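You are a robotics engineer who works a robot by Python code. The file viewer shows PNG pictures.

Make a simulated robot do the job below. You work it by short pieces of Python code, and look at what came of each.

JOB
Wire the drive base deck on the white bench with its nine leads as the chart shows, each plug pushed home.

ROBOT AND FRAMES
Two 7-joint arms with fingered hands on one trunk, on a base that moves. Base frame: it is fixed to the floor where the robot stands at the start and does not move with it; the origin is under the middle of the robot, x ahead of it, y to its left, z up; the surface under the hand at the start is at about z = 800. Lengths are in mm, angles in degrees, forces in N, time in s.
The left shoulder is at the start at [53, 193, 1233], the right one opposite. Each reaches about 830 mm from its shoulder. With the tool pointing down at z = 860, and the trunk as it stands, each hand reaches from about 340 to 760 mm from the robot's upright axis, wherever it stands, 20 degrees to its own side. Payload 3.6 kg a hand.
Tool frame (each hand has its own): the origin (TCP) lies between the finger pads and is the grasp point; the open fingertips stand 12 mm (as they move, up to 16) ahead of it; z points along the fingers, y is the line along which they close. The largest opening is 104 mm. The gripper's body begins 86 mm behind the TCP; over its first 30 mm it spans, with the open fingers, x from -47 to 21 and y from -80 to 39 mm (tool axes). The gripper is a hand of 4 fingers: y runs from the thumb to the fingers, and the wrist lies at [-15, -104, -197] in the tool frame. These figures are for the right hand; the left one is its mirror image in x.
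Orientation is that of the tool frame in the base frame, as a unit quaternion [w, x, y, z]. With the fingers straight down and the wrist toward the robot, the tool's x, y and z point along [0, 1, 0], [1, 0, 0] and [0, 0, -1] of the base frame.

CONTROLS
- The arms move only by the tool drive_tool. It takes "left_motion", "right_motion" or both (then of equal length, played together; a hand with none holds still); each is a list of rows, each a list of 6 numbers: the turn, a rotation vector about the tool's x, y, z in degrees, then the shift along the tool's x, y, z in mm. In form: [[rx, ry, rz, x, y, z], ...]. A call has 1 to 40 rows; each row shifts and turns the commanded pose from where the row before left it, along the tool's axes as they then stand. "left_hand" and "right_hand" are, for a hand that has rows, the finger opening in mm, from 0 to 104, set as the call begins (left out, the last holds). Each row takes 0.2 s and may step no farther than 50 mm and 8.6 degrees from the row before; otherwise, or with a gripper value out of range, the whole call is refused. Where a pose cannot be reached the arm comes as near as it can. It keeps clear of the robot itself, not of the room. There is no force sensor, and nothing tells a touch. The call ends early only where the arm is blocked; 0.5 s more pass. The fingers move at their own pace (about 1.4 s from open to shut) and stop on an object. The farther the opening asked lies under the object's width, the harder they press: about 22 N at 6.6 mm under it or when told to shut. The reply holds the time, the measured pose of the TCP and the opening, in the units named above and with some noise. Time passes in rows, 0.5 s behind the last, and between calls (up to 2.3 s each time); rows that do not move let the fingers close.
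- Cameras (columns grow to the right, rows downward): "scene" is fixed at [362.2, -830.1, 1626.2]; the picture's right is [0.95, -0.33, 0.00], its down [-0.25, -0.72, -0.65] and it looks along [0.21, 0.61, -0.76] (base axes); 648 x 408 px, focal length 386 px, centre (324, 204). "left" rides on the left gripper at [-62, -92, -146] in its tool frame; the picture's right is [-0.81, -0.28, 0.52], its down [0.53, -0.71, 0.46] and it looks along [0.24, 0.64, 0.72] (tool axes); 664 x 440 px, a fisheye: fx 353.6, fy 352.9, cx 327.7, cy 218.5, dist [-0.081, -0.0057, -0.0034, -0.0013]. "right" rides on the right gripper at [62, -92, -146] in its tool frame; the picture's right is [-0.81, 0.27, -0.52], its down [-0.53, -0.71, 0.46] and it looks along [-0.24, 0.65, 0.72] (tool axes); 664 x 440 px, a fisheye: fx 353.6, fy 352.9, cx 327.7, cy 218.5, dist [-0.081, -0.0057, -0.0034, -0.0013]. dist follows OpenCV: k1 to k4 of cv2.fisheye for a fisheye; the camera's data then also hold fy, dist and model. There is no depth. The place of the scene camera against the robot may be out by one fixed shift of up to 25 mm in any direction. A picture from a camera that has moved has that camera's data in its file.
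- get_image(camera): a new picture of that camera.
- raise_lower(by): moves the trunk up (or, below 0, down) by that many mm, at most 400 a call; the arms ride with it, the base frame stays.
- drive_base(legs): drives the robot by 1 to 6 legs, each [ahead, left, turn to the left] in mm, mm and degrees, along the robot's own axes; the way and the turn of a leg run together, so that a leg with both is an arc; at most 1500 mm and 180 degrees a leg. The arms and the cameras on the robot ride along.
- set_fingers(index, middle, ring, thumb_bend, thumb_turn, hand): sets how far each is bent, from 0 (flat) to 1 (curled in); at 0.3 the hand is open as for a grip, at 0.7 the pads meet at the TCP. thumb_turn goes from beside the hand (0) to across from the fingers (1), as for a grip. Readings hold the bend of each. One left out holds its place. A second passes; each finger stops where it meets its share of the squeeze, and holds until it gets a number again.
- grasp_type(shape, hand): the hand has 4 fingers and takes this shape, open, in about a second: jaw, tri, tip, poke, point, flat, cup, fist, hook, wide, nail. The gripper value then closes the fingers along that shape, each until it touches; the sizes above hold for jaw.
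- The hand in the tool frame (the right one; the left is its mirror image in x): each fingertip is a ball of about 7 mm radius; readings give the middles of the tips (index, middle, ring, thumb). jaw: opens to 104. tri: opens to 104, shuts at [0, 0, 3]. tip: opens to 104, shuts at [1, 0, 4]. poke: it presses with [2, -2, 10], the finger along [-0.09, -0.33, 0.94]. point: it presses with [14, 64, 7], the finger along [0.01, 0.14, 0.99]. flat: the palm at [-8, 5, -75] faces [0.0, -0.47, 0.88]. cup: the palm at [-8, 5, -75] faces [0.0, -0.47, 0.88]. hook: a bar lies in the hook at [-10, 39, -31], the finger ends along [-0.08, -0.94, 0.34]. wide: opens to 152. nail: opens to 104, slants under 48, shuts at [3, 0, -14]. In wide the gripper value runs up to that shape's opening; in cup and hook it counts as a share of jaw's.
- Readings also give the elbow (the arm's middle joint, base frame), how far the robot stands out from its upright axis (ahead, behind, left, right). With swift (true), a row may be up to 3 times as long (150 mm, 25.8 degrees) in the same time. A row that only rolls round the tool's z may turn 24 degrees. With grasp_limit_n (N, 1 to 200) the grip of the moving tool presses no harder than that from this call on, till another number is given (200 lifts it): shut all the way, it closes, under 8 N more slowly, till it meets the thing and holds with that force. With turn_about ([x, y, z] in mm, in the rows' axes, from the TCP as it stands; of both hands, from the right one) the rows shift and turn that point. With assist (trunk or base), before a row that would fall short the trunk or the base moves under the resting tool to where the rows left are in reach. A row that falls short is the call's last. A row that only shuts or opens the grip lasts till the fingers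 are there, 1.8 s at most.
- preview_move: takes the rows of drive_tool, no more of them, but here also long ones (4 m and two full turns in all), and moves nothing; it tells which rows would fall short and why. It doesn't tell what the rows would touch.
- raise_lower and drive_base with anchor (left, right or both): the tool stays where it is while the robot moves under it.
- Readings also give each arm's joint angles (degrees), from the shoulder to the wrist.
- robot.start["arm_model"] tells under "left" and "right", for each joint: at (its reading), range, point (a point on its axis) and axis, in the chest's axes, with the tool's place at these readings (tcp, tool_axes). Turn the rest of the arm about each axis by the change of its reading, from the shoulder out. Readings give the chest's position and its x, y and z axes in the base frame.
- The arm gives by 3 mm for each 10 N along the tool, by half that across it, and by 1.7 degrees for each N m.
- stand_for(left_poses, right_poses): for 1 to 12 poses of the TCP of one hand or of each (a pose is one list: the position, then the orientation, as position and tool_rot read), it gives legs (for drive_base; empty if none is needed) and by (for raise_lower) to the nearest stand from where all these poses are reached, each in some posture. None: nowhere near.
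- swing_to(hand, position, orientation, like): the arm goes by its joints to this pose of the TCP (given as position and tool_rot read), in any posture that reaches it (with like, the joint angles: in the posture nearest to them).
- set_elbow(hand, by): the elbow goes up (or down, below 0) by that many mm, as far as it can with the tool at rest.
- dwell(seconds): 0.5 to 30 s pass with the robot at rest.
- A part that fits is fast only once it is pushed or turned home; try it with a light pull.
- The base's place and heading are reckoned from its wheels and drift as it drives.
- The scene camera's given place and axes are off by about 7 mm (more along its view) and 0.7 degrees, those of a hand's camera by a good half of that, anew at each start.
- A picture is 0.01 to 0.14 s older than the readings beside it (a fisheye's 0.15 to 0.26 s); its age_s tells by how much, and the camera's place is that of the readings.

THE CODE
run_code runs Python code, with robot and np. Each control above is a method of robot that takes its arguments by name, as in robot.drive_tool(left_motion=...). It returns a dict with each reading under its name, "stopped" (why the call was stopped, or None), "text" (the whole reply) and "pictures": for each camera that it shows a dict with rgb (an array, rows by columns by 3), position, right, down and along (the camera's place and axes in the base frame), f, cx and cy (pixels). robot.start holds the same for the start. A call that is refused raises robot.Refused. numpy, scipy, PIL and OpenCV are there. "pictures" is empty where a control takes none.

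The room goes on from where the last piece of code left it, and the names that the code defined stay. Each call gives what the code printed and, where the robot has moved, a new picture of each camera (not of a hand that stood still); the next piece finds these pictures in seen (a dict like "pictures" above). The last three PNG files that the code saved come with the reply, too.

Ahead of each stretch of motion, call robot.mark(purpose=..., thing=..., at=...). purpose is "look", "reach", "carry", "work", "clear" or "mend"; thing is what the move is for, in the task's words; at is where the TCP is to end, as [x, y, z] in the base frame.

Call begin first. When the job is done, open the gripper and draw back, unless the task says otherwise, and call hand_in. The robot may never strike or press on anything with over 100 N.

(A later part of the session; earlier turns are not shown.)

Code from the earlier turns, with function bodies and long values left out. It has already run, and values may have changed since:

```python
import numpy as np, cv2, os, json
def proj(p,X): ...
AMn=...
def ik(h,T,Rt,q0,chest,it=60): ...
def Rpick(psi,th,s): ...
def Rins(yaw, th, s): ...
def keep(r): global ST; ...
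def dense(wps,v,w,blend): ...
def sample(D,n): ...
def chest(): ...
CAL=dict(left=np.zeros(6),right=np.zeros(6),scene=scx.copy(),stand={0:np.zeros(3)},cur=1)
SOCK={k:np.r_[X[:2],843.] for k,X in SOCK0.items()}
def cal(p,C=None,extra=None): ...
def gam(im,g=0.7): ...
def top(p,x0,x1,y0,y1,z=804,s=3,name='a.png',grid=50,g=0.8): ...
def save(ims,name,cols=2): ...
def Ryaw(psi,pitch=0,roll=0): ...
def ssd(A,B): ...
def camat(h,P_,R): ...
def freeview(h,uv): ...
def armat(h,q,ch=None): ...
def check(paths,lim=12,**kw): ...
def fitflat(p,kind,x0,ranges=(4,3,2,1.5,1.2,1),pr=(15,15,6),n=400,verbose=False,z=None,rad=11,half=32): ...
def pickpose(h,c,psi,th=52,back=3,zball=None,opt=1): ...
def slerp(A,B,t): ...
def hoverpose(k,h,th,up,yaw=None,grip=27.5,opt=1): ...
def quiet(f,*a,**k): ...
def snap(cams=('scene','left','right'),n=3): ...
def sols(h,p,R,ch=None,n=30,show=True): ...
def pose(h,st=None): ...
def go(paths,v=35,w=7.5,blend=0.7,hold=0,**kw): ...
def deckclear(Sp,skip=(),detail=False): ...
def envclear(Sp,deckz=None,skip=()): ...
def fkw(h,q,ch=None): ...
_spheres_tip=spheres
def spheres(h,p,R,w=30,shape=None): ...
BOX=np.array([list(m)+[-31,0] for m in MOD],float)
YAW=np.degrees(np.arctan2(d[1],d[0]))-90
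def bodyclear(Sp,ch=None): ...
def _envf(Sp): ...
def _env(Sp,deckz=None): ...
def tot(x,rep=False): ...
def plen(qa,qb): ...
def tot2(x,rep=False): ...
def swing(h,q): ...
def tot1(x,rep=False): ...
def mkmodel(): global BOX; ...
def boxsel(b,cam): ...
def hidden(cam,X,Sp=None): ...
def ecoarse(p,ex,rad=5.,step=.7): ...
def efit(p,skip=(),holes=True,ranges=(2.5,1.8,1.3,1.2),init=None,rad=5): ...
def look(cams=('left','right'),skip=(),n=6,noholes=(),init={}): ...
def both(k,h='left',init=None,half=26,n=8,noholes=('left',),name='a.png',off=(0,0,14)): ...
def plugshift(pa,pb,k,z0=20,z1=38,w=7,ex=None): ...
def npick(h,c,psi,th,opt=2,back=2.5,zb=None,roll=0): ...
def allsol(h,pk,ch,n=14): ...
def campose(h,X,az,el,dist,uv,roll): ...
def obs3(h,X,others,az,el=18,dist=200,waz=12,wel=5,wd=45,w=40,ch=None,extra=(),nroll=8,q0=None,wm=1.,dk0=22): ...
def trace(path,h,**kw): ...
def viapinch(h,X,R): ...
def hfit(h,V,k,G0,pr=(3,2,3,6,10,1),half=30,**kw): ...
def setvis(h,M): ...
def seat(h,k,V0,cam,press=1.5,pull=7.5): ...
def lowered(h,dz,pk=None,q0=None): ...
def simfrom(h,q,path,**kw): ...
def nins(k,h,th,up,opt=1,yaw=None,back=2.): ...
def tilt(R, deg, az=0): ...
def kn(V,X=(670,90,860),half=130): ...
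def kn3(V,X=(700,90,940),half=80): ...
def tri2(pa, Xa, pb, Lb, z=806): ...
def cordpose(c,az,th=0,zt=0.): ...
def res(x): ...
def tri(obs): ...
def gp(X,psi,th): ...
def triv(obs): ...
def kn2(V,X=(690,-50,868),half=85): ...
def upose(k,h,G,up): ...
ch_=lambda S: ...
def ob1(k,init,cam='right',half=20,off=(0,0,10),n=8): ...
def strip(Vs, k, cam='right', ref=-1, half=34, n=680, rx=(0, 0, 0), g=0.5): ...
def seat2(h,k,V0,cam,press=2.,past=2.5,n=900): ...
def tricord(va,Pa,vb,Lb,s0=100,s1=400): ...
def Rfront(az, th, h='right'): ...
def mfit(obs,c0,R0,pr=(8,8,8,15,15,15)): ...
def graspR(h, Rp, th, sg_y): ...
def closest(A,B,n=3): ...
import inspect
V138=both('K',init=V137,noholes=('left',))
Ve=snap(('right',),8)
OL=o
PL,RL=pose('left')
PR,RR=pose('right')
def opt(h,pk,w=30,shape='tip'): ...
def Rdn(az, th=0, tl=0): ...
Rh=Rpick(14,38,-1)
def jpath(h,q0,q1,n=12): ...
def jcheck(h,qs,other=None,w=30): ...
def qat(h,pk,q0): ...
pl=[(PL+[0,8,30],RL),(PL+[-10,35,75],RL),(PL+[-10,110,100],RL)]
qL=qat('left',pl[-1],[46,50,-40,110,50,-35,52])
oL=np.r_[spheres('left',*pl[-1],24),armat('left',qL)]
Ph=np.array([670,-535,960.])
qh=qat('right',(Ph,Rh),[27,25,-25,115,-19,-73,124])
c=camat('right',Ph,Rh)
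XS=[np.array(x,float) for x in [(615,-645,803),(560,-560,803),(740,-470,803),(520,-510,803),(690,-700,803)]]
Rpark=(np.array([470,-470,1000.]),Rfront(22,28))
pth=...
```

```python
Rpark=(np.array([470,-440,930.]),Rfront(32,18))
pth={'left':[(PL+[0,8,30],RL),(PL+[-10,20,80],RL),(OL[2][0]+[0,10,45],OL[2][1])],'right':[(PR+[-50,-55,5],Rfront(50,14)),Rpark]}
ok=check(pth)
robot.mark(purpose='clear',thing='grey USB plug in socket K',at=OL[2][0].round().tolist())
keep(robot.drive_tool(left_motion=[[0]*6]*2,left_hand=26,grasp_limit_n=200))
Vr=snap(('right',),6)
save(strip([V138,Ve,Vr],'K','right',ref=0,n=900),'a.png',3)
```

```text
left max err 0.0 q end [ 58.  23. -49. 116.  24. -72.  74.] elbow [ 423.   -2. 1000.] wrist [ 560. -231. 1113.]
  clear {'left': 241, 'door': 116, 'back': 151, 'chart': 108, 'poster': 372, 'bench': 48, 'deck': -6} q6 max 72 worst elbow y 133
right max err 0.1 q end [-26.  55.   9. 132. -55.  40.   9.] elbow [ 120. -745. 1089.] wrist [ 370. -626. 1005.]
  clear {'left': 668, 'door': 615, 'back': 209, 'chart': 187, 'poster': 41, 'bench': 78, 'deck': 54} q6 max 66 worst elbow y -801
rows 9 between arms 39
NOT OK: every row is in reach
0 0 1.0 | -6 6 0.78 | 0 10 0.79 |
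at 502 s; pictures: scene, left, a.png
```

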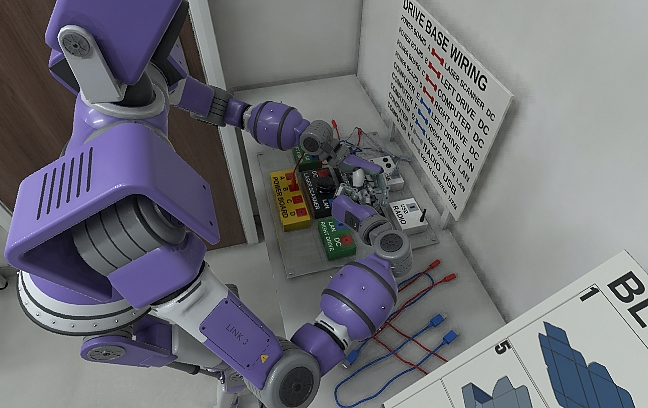

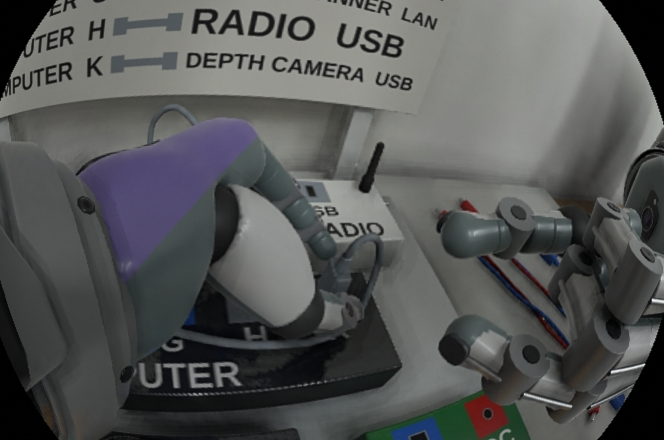

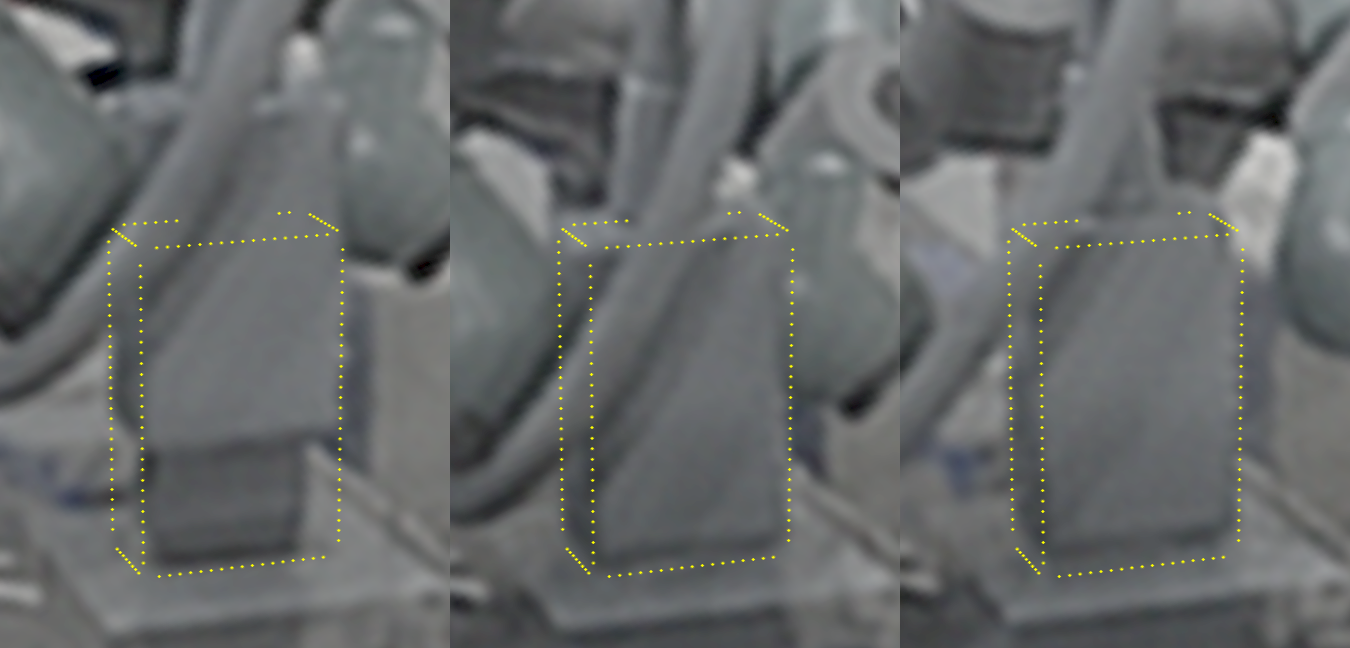

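```python
go({'left':[(PL+[0,10,28],RL)]},v=10)
Vr=snap(('right','left'),6)
pth['left']=pth['left'][1:]
robot.mark(purpose='look',thing='right pile of leads',at=(OL[2][0]+[0,10,45]).round().tolist())
go(pth,v=30,grasp_limit_n=200)
V140=snap(n=8)
save([gam(Vr['right']['rgb'],.6),gam(Vr['left']['rgb'],.6)],'b.png')
im=top(V140['left'],420,850,-740,-400,z=803.5,s=3.5,name='a.png')
```

```text
left at [ 689.4 -260.   886.4] err [ 0.1   0.15 -0.3 ] 0.28 deg w 25.7 q [ 48.  40. -46. 103.  50. -33.  54.] elbow [365.2, 84.0, 1013.9] t 502.9
left at [ 673.6 -352.6  962.4] err [ 1.96  0.43 -0.22] 0.47 deg w 25.7 q [ 59.  24. -50. 116.  25. -71.  75.] elbow [423.1, 2.9, 1005.8] t 505.3
right at [ 472.  -441.5  929.5] err [ 2.  -1.5 -0.5] 0.16 deg w 27.7 q [-25.  53.   9. 132. -57.  41.  10.] elbow [118.3, -737.7, 1078.4] t 505.3
at 505 s; pictures: scene, right, left, b.png, a.png
```

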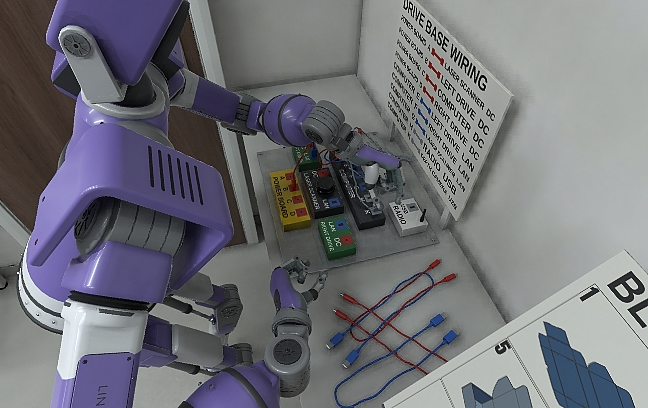

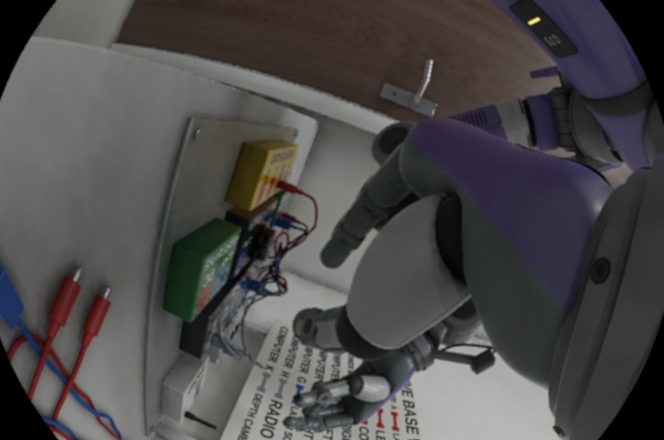

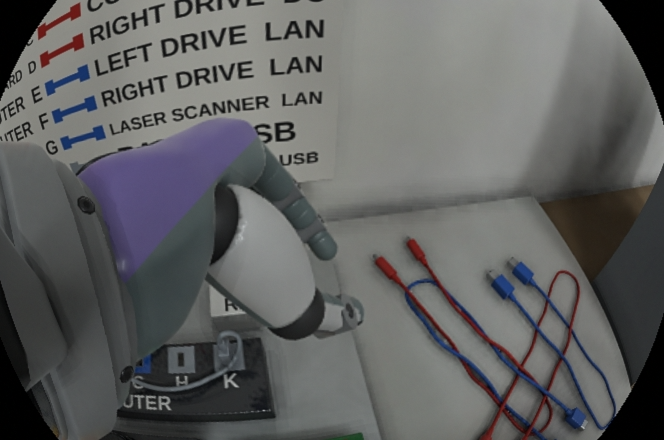

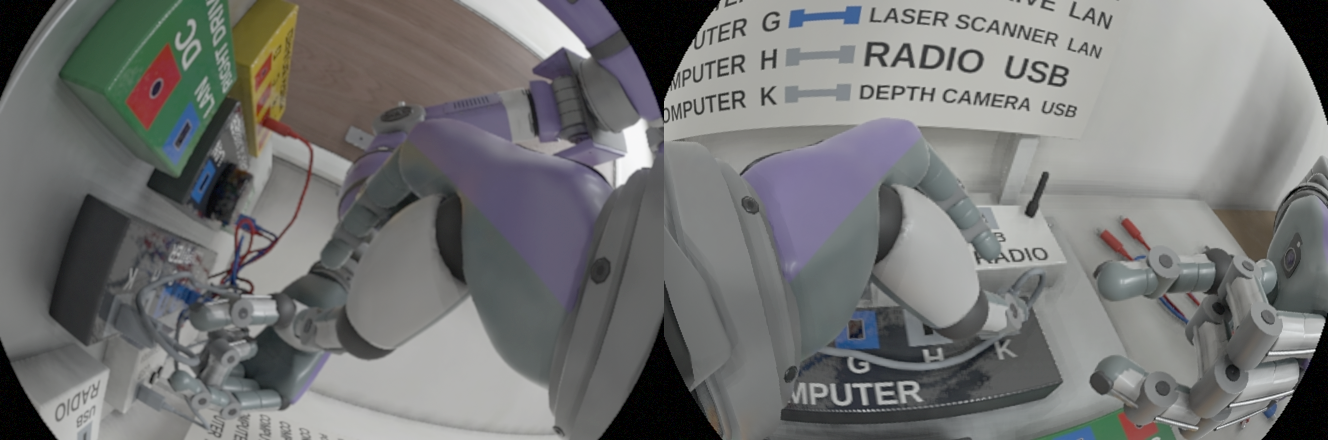

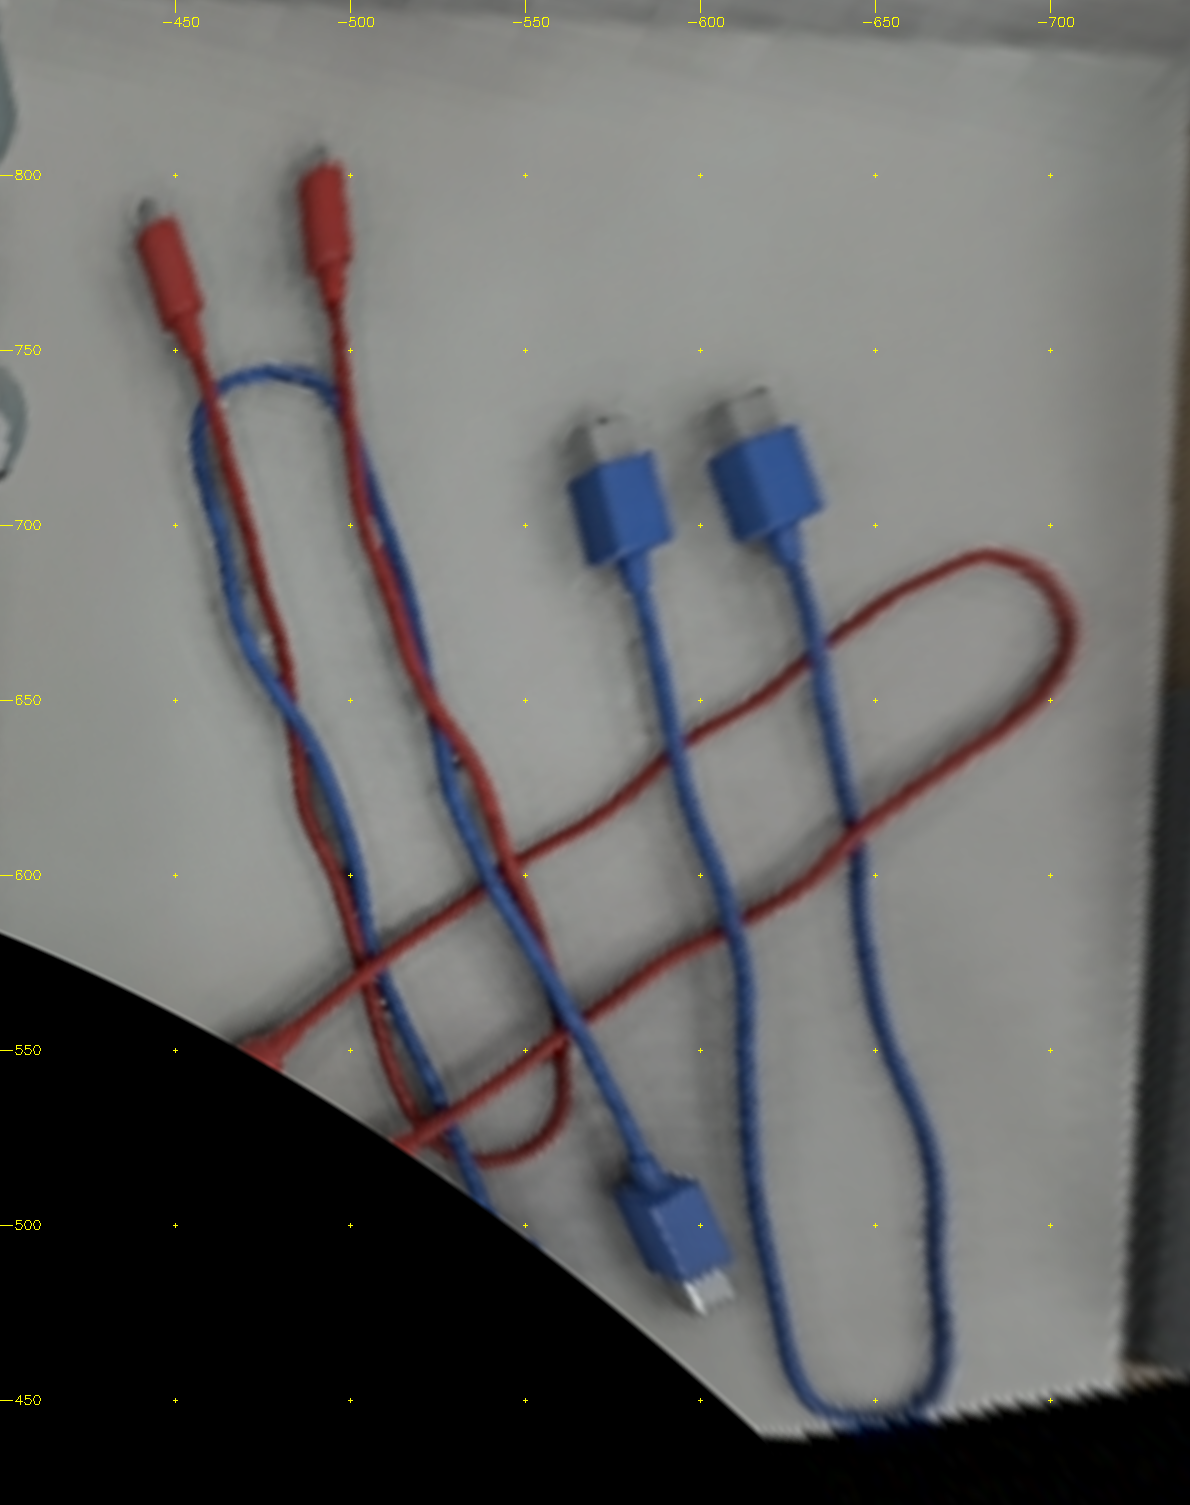

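```python
im=top(V140['scene'],400,850,-740,-370,z=806,s=3.3,name='a.png')
```

```text
at 505 s; pictures: a.png
```

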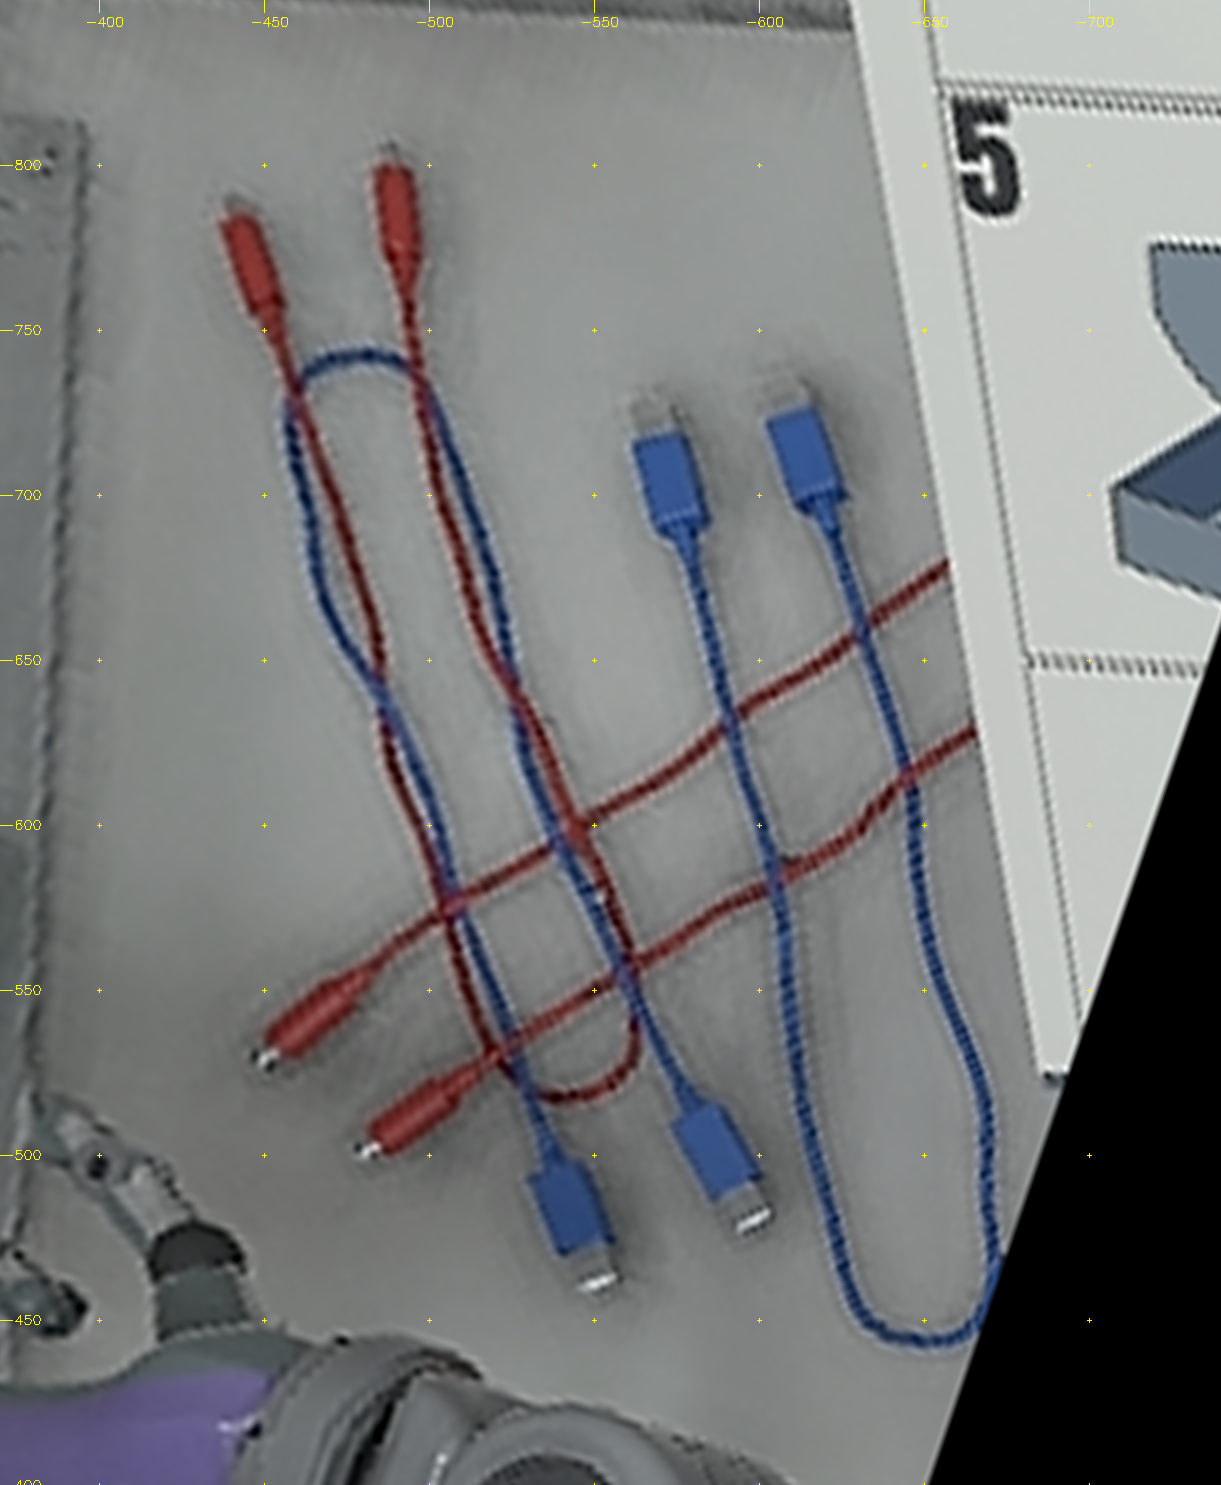

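```python
PP={'B2a':('LAN',(705,-572,12)),'B2b':('LAN',(713,-614,18)),'B1b':('LAN',(502,-587,205)),'B1a':('LAN',(484,-543,200)),'R2b':('DC',(512,-495,126)),'R2a':('DC',(540,-464,131)),'R1a':('DC',(773,-445,18)),'R1b':('DC',(788,-490,6))}
ims=[];FP={}
for k,(kind,x0) in PP.items():
    for c in ('scene','left','right'):
        p=V140[c]
        if c!='scene':
            uv=proj(cal(p),np.array([x0[0],x0[1],807.]))
            if not(15<uv[0]<650 and 15<uv[1]<425) or freeview(c,uv)<10: continue
        x,im,P_=quiet(fitflat,p,kind,x0,n=240) if False else fitflat(p,kind,x0,n=240);FP[k,c]=x;ims.append(im);print(k,c,x.round(1))
save(ims,'a.png',6)
```

```text
B2a scene [ 702.4 -573.4   15.4]
B2a left [ 702.5 -573.6   15. ]
B2b scene [ 709.8 -614.6   19.2]
B2b left [ 709.7 -614.5   20. ]
B1b scene [ 500.9 -587.4  209.3]
B1a scene [ 483.4 -543.4  200.1]
R2b scene [ 517.7 -503.5  128.1]
R2b right [ 512.5 -500.7  129.5]
R2a scene [ 544.7 -469.2  131.1]
R2a right [ 541.5 -471.   129.8]
R1a scene [ 762.4 -449.2   18.7]
R1b scene [ 783.9 -490.9    6.6]
R1b left [ 784.6 -490.7    7. ]
at 505 s; pictures: a.png
```

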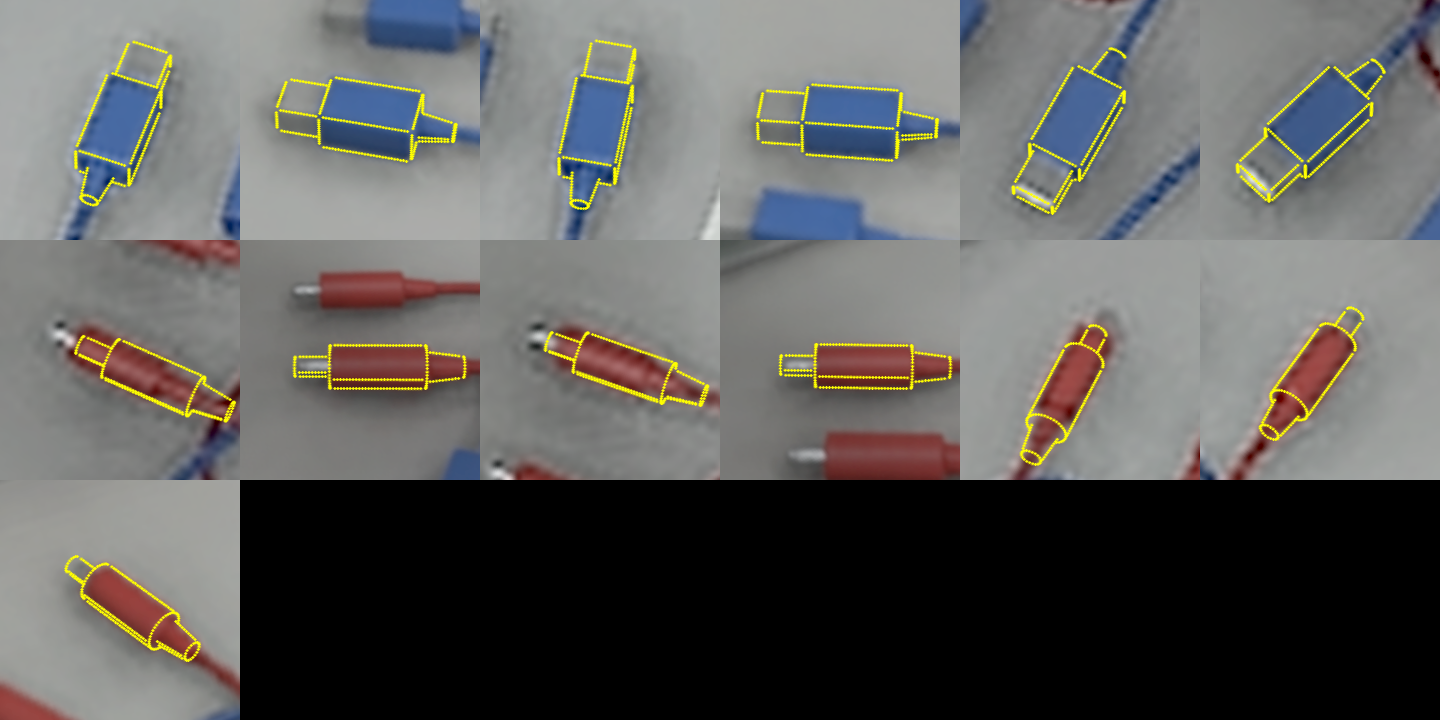

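```python
def follow(h,wps,q0=None,start=None,w=28,shape=None,other=None,show=True):
    # simulate the arm along a list of poses; returns worst figures
    ch=chest();q=np.array(ST[h+'_joint angles'] if q0 is None else q0,float);rng=AMn[h]['rng']
    d=dense([start or pose(h)]+[(np.asarray(p,float),R) for p,R in wps],35,7.5,.7);n=int(np.ceil((len(d[0])-1)/d[2]));ps=sample(d,n)
    E=0;mg=999;env={};oth=999;bd=999;qs=[]
    for p,R in ps[1:]:
        q,e,pts=ik(h,p,R,q,ch,30);E=max(E,e);mg=min(mg,np.min(np.minimum(q-rng[:,0],rng[:,1]-q)));A=armat(h,q,ch);Sp=spheres(h,p,R,w,shape);qs.append(q)
        for k,v in envclear(np.r_[Sp,A]).items(): env[k]=min(env.get(k,999),v)
        bd=min(bd,bodyclear(np.r_[Sp,A[:7]],ch))
        if other is not None: oth=min(oth,ssd(np.r_[Sp,A],other))
    if show: print('n',n,'err %.1f margin %.0f'%(E,mg),{k:v for k,v in env.items() if v<60},'body %d other %d'%(bd,oth),'q',q.round().astype(int),'elbow',pts[3].round())
    return q,E,mg,env
def up(pk,z,d=(0,0)): return pk[0]+np.array([d[0],d[1],z]),pk[1]
def armsph(h,pk=None,q=None):
    pk=pk or pose(h);q=ik(h,*pk,np.array(ST[h+'_joint angles'] if q is None else q,float),chest(),40)[0];return np.r_[spheres(h,*pk,ST[h+'_gripper_width']),armat(h,q)]
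def via(a,b,t,z=0,d=(0,0)): return a[0]+(b[0]-a[0])*t+np.array([d[0],d[1],z]),slerp(a[1],b[1],t)
PLo=up(pose('left'),20,(-10,120));oL=armsph('left',PLo)
for o_,th in ((1,0),(1,12),(1,20),(2,0),(2,15),(2,-15)):
    pk=pickpose('right',(500.9,-587.4,807),209.3,th,back=0,opt=o_);pl_=pickpose('right',(655,-420,807),105,th,back=0,opt=o_);print('opt',o_,th)
    q,*_=follow('right',[up(pk,70),pk],other=oL)
    q,*_=follow('right',[up(pk,60),via(pk,pl_,.5,90),up(pl_,40),pl_],q,pk,other=oL)
```

```text
Traceback (most recent call last):
  File "code378", line 17, in <module>
    PLo=up(pose('left'),20,(-10,120));oL=armsph('left',PLo)
                                         ~~~~~~^^^^^^^^^^^^
  File "code378", line 15, in armsph
    pk=pk or pose(h);q=ik(h,*pk,np.array(ST[h+'_joint angles'] if q is None else q,float),chest(),40)[0];return np.r_[spheres(h,*pk,ST[h+'_gripper_width']),armat(h,q)]
                                                                                                                                                            ~~~~~^^^^^
  File "code38", line 8, in armat
    cp,C=ch or chest();t,R_,pts,ax=fkj(h,q);return armsph(pts@C.T+cp,ax@C.T)
                                                   ~~~~~~^^^^^^^^^^^^^^^^^^^
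  File "code378", line 15, in armsph
    pk=pk or pose(h);q=ik(h,*pk,np.array(ST[h+'_joint angles'] if q is None else q,float),chest(),40)[0];return np.r_[spheres(h,*pk,ST[h+'_gripper_width']),armat(h,q)]
       ^^^^^^^^^^^^^
ValueError: The truth value of an array with more than one element is ambiguous. Use a.any() or a.all()
at 505 s; pictures: none, as the robot has not moved
```

```python
import linecache,re,ast
def olddefs(name):
    out=[]
    for k in list(linecache.cache):
        if k.startswith('code'):
            src=''.join(linecache.cache[k][2])
            try: t=ast.parse(src)
            except: continue
            for n in t.body:
                if isinstance(n,ast.FunctionDef) and n.name==name: out.append((int(k[4:]),ast.get_source_segment(src,n)))
    return sorted(out)
for nm in ('armsph','up','via','follow','opt','jpath','qat','Rdn','jcheck'): print(nm,[k for k,_ in olddefs(nm)])
print([s for k,s in olddefs('armsph')][:-1])
```

```text
armsph [28, 38, 378]
up [378]
via [378]
follow [378]
opt [369]
jpath [371]
qat [371]
Rdn [370]
jcheck [371]
['def armsph(pts):\n    return np.array([np.r_[pts[3],68],np.r_[pts[3]*.55+pts[5]*.45,68],np.r_[pts[3]*.35+pts[5]*.65,66],np.r_[pts[3]*.6+pts[1]*.4,55]])', 'def armsph(pts,ax):\n    f=unit(pts[5]-pts[4]);o=[np.r_[pts[3]+s*45*ax[3],66] for s in(-1,0,1)]\n    o+=[np.r_[pts[4]+t*f,rr] for t,rr in((10,52),(55,72),(95,74),(135,58))]+[np.r_[pts[3]*t+pts[1]*(1-t),58] for t in(.4,.7)]\n    return np.array(o)']
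at 505 s; pictures: none, as the robot has not moved
```

```python
exec([s for k,s in olddefs('armsph') if k==38][0])
def allsph(h,pk=None,q=None):
    pk=pk or pose(h);q=ik(h,*pk,np.array(ST[h+'_joint angles'] if q is None else q,float),chest(),40)[0];return np.r_[spheres(h,*pk,ST[h+'_gripper_width']),armat(h,q)]
def upz(pk,z,d=(0,0)): return pk[0]+np.array([d[0],d[1],z]),pk[1]
PLo=upz(pose('left'),20,(-10,120));oL=allsph('left',PLo)
for o_,th in ((1,0),(1,12),(1,20),(2,0),(2,15),(2,-15)):
    pk=pickpose('right',(500.9,-587.4,807),209.3,th,back=0,opt=o_);pl_=pickpose('right',(655,-420,807),105,th,back=0,opt=o_);print('opt',o_,th)
    q,*_=follow('right',[upz(pk,70),pk],other=oL)
    q,*_=follow('right',[upz(pk,60),via(pk,pl_,.5,90),upz(pl_,40),pl_],q,pk,other=oL)
```

```text
opt 1 0
n 28 err 0.2 margin 2 {'poster': -26, 'bench': -2} body 156 other 239 q [  60   64  -84  132 -162  101  -47] elbow [ 332. -757. 1102.]
n 19 err 0.2 margin 2 {'chart': 30, 'poster': -29, 'bench': -2, 'deck': 39} body 160 other 98 q [ 90  11 -93  47 -87 105  22] elbow [ 522. -522. 1111.]
opt 1 12
n 28 err 0.3 margin 2 {'poster': -34, 'bench': -2} body 175 other 213 q [  79   58 -100  126 -147  106  -47] elbow [ 388. -737. 1118.]
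n 19 err 0.1 margin 2 {'back': 58, 'chart': 20, 'poster': -29, 'bench': -2, 'deck': 48} body 180 other 133 q [ 91  14 -93  44 -79 103  12] elbow [ 520. -537. 1113.]
opt 1 20
n 28 err 0.2 margin 2 {'poster': -38, 'bench': -2} body 178 other 198 q [  89   52 -111  121 -136  106  -46] elbow [ 425. -717. 1134.]
n 19 err 0.2 margin 2 {'back': 50, 'chart': 23, 'poster': -29, 'bench': -2, 'deck': 55} body 193 other 153 q [ 91  15 -94  40 -73 102   3] elbow [ 520. -541. 1114.]
opt 2 0
n 14 err 0.1 margin 8 {'poster': -63, 'bench': -2} body 178 other 246 q [-58 120  31  98 -39  49  57] elbow [ 400. -753. 1234.]
n 19 err 3.3 margin 2 {'poster': -63, 'bench': -2, 'deck': 55} body 216 other 145 q [-64 145  40 110  17 -42 108] elbow [ 499. -653. 1224.]
opt 2 15
n 16 err 0.1 margin 5 {'poster': -43, 'bench': -2} body 178 other 246 q [-61 131  31  89 -35  58  66] elbow [ 449. -716. 1229.]
n 19 err 0.1 margin 3 {'poster': -37, 'bench': -2} body 238 other 175 q [-61 144  32 106  -3 -24 135] elbow [ 493. -663. 1233.]
opt 2 -15
n 12 err 0.1 margin 10 {'poster': -74, 'bench': -2} body 178 other 246 q [-56 109  29 103 -38  41  41] elbow [ 351. -779. 1228.]
n 19 err 29.9 margin 2 {'poster': -74, 'bench': -2, 'deck': 46} body 193 other 125 q [-64 145  43 114  22 -53  97] elbow [ 500. -652. 1225.]
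at 505 s; pictures: none, as the robot has not moved
```

```python
cp,C=chest()
def best(h,pk,ch,n=8):
    o=sols(h,*pk,ch=ch,n=n,show=False);o=[x for x in o if x[1][1]<85]
    if not o: return 'none'.ljust(10)
    b=max(o,key=lambda x:min(x[0],x[3],40));return ('m%.0f c%d %s'%(b[0],b[3],'+' if b[1][5]>0 else '-')).ljust(10)
tests=[('L B1b pick','left',pickpose('left',(501,-587,807),209,0,0,opt=2)),('L B1b pick th20','left',pickpose('left',(501,-587,807),209,20,0,opt=2)),('L B1b place','left',pickpose('left',(655,-420,807),115,10,0,opt=2)),
 ('L B1b pick o1','left',pickpose('left',(501,-587,807),209,0,0,opt=1)),('L B1b place o1','left',pickpose('left',(655,-420,807),115,0,0,opt=1)),
 ('L B2a pick','left',pickpose('left',(702,-573,807),15,20,0,opt=1)),('L B2a place','left',pickpose('left',(445,-425,807),85,20,0,opt=1)),
 ('L R2b pick','left',pickpose('left',(512,-500,807),129,0,0,opt=1)),('L R2b place','left',pickpose('left',(810,-560,807),80,0,0,opt=1)),('L R1b pick','left',pickpose('left',(785,-491,807),7,15,0,opt=1)),
 ('R F','right',(SOCK['F']+[0,0,20],Rins(YAW,50,1))),('R G','right',(SOCK['G']+[0,0,20],Rins(YAW,50,1))),('R RDLAN','right',(SOCK['RDLAN']+[0,0,20],Rins(YAW,50,1))),('R LSLAN','right',(SOCK['LSLAN']+[0,0,20],Rins(YAW,50,1))),
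 ('R B1b pick','right',pickpose('right',(501,-587,807),209,15,0,opt=1)),('R B2a','right',pickpose('right',(702,-573,807),15,10,0,opt=2)),('R B2a place','right',pickpose('right',(445,-425,807),85,10,0,opt=2)),('R R2b','right',pickpose('right',(512,-500,807),129,10,0,opt=2)),('R R2b place','right',pickpose('right',(810,-560,807),80,10,0,opt=2)),('R R1b','right',pickpose('right',(785,-491,807),7,10,0,opt=2))]
for nm,h,pk in tests: print(nm.ljust(16),' | '.join(best(h,pk,(cp+[0,dy,0],C)) for dy in (0,-90,-170)))
```

```text
L B1b pick       m9 c98 -   | m27 c74 -  | m32 c125 -
L B1b pick th20  m12 c70 -  | m29 c63 -  | m40 c77 - 
L B1b place      none       | none       | m16 c58 + 
L B1b pick o1    none       | none       | m2 c51 -  
L B1b place o1   m5 c75 +   | m25 c149 - | m27 c119 -
L B2a pick       none       | m22 c111 - | m32 c76 - 
L B2a place      m7 c94 -   | m17 c122 + | m16 c135 -
L R2b pick       none       | m9 c161 -  | m7 c104 + 
L R2b place      none       | none       | m17 c121 +
L R1b pick       none       | m23 c85 -  | m37 c81 - 
R F              m35 c82 -  | m15 c74 -  | m4 c102 - 
R G              m40 c83 -  | m27 c81 -  | m12 c82 - 
R RDLAN          m21 c62 -  | m28 c74 -  | m26 c46 - 
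R LSLAN          m28 c84 -  | m38 c36 -  | m21 c36 - 
R B1b pick       m3 c82 +   | m5 c89 +   | m3 c92 +  
R B2a            m19 c72 -  | m7 c74 -   | m11 c67 - 
R B2a place      none       | m6 c96 -   | m15 c128 +
R R2b            m22 c30 -  | m17 c68 -  | m17 c77 - 
R R2b place      m15 c108 - | m7 c102 -  | m14 c23 - 
R R1b            m18 c109 - | m21 c94 +  | m7 c101 -
at 505 s; pictures: none, as the robot has not moved
```

```python
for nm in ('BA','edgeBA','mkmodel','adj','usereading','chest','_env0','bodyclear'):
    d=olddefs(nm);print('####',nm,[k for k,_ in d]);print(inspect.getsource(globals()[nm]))
print(CAL,ST['robot x, y, heading'],ST['stands out'])
```

```text
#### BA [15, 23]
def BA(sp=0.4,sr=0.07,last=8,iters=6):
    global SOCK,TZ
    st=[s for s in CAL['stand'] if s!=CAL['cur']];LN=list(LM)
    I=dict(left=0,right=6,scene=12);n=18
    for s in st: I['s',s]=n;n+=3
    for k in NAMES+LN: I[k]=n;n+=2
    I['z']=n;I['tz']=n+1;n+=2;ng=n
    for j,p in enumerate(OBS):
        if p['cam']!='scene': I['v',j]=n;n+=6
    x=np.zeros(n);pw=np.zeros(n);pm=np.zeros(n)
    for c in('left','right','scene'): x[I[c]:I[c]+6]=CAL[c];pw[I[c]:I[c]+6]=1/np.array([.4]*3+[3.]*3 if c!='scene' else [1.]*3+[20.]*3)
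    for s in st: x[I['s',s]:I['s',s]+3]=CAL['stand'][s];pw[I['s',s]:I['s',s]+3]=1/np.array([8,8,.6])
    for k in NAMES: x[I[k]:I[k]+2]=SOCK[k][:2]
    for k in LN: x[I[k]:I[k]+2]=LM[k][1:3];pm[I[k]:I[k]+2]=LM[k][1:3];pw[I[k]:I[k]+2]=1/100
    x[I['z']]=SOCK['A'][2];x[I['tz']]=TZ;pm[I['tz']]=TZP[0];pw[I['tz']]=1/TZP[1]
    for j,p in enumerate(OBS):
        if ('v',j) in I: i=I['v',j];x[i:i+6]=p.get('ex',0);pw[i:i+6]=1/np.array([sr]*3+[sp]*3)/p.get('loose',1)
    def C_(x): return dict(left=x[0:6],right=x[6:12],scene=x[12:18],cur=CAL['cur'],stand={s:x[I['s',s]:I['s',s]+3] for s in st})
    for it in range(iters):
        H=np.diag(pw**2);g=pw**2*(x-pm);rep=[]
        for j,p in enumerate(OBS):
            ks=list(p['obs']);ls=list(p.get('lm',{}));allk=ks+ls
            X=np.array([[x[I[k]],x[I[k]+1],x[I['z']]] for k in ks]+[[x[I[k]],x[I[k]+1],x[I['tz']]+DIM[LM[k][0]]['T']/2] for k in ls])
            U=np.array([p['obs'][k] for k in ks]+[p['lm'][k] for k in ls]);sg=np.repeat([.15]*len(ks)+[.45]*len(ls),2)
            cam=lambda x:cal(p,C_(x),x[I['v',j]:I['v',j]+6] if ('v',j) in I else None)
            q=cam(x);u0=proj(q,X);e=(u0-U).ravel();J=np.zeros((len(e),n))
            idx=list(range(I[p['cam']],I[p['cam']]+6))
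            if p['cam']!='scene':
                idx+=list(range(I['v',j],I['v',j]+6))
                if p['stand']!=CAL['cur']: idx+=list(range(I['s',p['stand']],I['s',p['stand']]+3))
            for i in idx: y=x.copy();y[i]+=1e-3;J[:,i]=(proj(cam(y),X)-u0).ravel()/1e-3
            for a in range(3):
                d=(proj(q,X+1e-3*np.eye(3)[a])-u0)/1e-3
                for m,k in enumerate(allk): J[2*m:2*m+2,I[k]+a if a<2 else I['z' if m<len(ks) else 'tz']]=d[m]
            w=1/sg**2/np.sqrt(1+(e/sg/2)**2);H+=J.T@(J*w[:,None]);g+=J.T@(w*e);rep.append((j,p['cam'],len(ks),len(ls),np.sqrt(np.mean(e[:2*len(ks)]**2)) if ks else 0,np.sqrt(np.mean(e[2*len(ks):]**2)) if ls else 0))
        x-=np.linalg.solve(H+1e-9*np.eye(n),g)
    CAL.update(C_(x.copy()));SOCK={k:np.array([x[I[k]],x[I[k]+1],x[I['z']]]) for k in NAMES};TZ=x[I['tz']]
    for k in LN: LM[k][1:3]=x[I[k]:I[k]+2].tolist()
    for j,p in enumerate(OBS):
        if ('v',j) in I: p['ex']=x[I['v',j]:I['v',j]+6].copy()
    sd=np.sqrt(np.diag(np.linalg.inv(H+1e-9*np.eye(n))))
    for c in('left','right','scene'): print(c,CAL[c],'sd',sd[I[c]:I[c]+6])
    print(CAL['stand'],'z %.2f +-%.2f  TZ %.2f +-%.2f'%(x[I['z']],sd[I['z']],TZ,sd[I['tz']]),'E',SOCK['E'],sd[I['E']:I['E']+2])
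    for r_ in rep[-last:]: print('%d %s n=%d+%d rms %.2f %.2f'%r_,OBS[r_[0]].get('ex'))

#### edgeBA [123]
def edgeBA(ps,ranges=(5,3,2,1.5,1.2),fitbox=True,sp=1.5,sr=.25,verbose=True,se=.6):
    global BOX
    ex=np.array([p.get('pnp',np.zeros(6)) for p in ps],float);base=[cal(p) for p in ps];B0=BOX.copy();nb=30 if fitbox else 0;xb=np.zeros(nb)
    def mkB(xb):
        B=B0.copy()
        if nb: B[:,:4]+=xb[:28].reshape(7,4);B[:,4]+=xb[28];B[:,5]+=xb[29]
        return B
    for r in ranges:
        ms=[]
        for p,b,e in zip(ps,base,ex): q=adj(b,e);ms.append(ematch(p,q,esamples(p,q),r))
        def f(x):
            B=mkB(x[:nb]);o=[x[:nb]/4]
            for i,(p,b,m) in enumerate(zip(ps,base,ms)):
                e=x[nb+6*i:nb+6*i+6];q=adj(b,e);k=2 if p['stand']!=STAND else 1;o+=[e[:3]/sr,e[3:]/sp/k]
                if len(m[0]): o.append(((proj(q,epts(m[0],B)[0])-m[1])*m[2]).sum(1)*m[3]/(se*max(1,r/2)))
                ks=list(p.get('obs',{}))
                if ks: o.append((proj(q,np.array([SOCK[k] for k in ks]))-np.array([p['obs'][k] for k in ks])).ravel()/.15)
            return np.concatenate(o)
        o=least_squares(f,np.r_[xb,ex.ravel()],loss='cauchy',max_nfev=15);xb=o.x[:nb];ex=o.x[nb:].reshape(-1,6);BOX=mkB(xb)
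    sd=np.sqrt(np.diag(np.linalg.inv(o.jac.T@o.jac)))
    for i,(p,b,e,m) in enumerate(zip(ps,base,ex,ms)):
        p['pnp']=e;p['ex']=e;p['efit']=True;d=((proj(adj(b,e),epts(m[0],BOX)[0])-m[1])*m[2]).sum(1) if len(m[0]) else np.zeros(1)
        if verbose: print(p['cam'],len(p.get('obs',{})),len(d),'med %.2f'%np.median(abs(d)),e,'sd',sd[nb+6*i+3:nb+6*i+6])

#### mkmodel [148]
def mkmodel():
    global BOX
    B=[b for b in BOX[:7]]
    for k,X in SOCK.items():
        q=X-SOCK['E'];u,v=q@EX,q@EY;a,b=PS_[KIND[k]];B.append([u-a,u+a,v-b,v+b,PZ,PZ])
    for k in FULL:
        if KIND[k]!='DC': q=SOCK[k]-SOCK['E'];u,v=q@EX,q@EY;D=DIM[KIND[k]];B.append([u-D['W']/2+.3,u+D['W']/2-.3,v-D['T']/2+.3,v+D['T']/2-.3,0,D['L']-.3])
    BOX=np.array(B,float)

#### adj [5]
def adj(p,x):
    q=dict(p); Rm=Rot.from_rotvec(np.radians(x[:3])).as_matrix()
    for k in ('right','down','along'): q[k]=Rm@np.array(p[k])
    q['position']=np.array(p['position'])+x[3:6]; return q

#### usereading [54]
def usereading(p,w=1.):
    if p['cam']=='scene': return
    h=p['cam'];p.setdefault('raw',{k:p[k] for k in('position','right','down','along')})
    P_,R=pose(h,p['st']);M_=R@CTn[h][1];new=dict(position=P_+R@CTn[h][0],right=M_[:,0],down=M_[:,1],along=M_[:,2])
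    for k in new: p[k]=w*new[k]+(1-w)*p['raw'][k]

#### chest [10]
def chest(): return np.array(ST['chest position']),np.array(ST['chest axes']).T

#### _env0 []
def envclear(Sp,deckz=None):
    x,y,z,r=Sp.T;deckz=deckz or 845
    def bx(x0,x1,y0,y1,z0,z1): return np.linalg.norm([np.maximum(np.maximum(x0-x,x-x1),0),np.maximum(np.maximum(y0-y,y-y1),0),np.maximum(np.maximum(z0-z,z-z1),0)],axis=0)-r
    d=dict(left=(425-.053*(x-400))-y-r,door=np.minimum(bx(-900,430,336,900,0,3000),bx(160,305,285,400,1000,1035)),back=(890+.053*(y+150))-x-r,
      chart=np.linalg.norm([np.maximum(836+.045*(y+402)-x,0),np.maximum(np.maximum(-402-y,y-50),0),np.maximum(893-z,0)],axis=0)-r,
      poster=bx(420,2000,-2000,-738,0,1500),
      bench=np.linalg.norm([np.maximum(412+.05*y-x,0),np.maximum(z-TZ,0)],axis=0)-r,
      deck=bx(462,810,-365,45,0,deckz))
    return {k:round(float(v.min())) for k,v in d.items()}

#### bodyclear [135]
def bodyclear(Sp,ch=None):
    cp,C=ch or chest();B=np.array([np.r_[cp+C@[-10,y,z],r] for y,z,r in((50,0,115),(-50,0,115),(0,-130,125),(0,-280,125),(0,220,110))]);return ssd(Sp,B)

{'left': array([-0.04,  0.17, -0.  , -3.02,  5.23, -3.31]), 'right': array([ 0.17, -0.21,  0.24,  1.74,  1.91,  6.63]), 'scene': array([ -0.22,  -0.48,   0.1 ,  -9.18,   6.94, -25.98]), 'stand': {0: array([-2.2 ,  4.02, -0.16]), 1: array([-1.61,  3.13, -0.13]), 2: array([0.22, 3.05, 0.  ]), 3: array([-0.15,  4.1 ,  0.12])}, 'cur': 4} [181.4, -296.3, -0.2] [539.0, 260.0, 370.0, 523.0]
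at 505 s; pictures: none, as the robot has not moved
```

```python
def best2(h,pk,ch,n=10):
    o=sols(h,*pk,ch=ch,n=n,show=False);o=[x for x in o if x[1][1]<100];out=[]
    for sg in (-1,1):
        oo=[x for x in o if x[1][5]*sg>0]
        if oo: b=max(oo,key=lambda x:min(x[0],x[3],40));out.append('m%.0f c%d %s'%(b[0],b[3],b[1].round().astype(int).tolist()))
    return ' / '.join(out) or 'none'
tests=[('B1b pick 35',pickpose('left',(501,-587,807),209,35,0,opt=2)),('B1a pick 35',pickpose('left',(483,-543,807),200,35,0,opt=2))]
for k in ('LSLAN','G'):
    for yaw in (YAW,YAW+180): tests.append((k+' %d'%yaw,hoverpose(k,'left',35,0,yaw,grip=15,opt=2)))
for nm,pk in tests:
    print(nm,{k:v for k,v in envclear(spheres('left',*pk,14,'tip')).items() if v<40})
    for dy in (0,-110): print('    ',dy,best2('left',pk,(cp+[0,dy,0],C)))
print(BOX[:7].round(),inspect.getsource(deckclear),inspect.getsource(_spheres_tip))
```

```text
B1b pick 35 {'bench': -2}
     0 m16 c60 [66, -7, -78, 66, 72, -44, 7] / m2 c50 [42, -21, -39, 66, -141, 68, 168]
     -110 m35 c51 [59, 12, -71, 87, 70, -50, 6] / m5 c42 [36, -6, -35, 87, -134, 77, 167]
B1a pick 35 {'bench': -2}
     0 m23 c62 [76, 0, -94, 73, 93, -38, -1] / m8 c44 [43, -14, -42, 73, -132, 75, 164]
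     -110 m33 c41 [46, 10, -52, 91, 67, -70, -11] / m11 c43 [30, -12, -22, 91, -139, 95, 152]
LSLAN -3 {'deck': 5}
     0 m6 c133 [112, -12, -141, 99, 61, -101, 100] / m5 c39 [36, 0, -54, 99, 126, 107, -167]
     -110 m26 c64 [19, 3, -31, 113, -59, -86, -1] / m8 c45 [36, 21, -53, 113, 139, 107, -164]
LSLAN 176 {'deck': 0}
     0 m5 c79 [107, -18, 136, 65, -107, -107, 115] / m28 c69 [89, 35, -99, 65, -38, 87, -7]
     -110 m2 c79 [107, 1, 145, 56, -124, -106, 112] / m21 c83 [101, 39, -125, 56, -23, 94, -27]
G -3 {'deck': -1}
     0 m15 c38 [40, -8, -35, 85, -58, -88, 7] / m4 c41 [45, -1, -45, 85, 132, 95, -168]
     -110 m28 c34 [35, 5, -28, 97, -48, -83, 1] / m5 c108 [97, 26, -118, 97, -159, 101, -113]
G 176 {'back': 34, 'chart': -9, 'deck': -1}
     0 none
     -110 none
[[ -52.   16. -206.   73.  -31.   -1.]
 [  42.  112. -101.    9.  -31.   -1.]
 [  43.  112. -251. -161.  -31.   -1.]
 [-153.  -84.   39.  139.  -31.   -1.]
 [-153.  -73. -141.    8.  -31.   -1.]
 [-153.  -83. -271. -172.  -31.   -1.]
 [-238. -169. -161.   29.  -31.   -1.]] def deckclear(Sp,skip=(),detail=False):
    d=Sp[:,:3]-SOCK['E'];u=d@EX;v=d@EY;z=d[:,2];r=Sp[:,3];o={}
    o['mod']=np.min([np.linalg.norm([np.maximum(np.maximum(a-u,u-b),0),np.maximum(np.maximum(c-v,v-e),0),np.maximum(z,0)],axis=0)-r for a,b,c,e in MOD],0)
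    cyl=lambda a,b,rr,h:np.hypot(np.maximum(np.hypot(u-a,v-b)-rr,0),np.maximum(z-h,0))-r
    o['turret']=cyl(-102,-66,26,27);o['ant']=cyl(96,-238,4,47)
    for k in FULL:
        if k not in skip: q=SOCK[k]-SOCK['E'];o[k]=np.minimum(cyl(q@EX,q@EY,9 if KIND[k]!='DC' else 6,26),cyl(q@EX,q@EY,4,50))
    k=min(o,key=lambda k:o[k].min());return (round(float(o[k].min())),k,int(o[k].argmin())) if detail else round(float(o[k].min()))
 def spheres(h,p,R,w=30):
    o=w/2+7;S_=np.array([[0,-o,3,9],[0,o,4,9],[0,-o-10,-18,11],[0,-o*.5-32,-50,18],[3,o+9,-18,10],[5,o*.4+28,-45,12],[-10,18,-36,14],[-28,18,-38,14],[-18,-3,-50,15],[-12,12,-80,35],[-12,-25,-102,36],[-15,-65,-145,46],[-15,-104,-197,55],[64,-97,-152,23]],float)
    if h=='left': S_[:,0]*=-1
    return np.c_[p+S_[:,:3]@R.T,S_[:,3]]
at 505 s; pictures: none, as the robot has not moved
```

```python
Rp2=(np.array([370,-610,865.]),Rfront(25,25));qr,*_=follow('right',[Rp2]);oR=allsph('right',Rp2,qr)
TH=38;pk=pickpose('left',(500.9,-587.4,807),209.3,TH,back=2,opt=2)
q,*_=follow('left',[upz(pk,110,(30,40)),upz(pk,45),pk],other=oR)
hv=hoverpose('LSLAN','left',TH,14,YAW+180,grip=26,opt=2)
for z1,z2 in ((110,70),(80,50)):
    m1=(np.array([570,-490,807.+z1]),Rpick(160,TH,1));m2=(np.array([600,-330,hv[0][2]+z2]),slerp(Rpick(100,TH,1),hv[1],.45))
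    q2,*_=follow('left',[upz(pk,50),m1,m2,upz(hv,30),hv],q,pk,w=14,other=oR)
    simfrom('left',q,{'left':[upz(pk,50),m1,m2,upz(hv,30),hv]}) if 0 else None
print(pk[1].round(2),hv[1].round(2))
```

```text
n 8 err 0.0 margin 12 {'bench': 53} body 178 other 999 q [-47  41  34 110 -45  69 -11] elbow [  30. -704. 1125.]
n 14 err 0.1 margin 15 {'bench': -2, 'deck': 52} body 115 other 110 q [ 63  -8 -73  64  73 -46   3] elbow [ 439. -174. 1002.]
n 28 err 11.9 margin 2 {'chart': 47, 'bench': 3, 'deck': 18} body 117 other 110 q [  73   35  -63   71  118 -100 -170] elbow [ 454.   54. 1070.]
n 28 err 17.2 margin 2 {'chart': 47, 'bench': 3, 'deck': 18} body 117 other 110 q [  73   35  -63   71  118 -100 -170] elbow [ 454.   54. 1070.]
[[ 0.69  0.49 -0.54]
 [ 0.39 -0.87 -0.3 ]
 [-0.62  0.   -0.79]] [[-0.04 -1.   -0.05]
 [-0.61  0.06 -0.79]
 [ 0.79  0.   -0.62]]
at 505 s; pictures: none, as the robot has not moved
```

```python
qa=qat('left',upz(pk,70),q)
qb=qat('left',upz(hv,60,(0,-25)),[89,35,-99,65,-38,87,-7])
qs=jpath('left',qa,qb,12);jcheck('left',qs,oR,14)
Gn=(pk[1].T@(np.array([500.9,-587.4,807.3])-pk[0]),pk[1].T@Ryaw(209.3))
for q_ in qs:
    P_,R_=fkw('left',q_);a=R_@Gn[1][:,0];print(P_.round(),'axis az %.0f el %.0f'%(np.degrees(np.arctan2(a[1],a[0]))%360,np.degrees(np.arcsin(a[2]))),'dist',np.linalg.norm(P_-[735,-460,805]).round())
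```

```text
q [ 68.  -5. -72.  76.  69. -52.  16.] err 0.3 elbow [ 461. -161. 1020.]
q [ 99.  39. -98.  79. -37.  85.   8.] err 0.0 elbow [ 489.   68. 1165.]
tcp [[504, -585, 882], [635, -563, 889], [715, -528, 942], [727, -491, 995], [691, -443, 1009], [640, -361, 980], [597, -235, 941]]
{'left': 282, 'door': 201, 'back': 125, 'chart': 85, 'poster': 135, 'bench': 62, 'deck': 53} other 110
[ 504. -585.  882.] axis az 209 el 0 dist 274.0
[ 574. -577.  877.] axis az 216 el -11 dist 212.0
[ 635. -563.  889.] axis az 222 el -20 dist 166.0
[ 683. -546.  912.] axis az 228 el -28 dist 147.0
[ 715. -528.  942.] axis az 235 el -36 dist 154.0
[ 729. -510.  972.] axis az 240 el -42 dist 174.0
[ 727. -491.  995.] axis az 246 el -47 dist 193.0
[ 713. -470. 1008.] axis az 250 el -53 dist 204.0
[ 691. -443. 1009.] axis az 254 el -59 dist 209.0
[ 665. -408.  998.] axis az 257 el -65 dist 212.0
[ 640. -361.  980.] axis az 259 el -72 dist 223.0
[ 617. -304.  959.] axis az 261 el -81 dist 249.0
code386:6: RuntimeWarning: invalid value encountered in arcsin
  P_,R_=fkw('left',q_);a=R_@Gn[1][:,0];print(P_.round(),'axis az %.0f el %.0f'%(np.degrees(np.arctan2(a[1],a[0]))%360,np.degrees(np.arcsin(a[2]))),'dist',np.linalg.norm(P_-[735,-460,805]).round())
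[ 597. -235.  941.] axis az 51 el nan dist 297.0
at 505 s; pictures: none, as the robot has not moved
```

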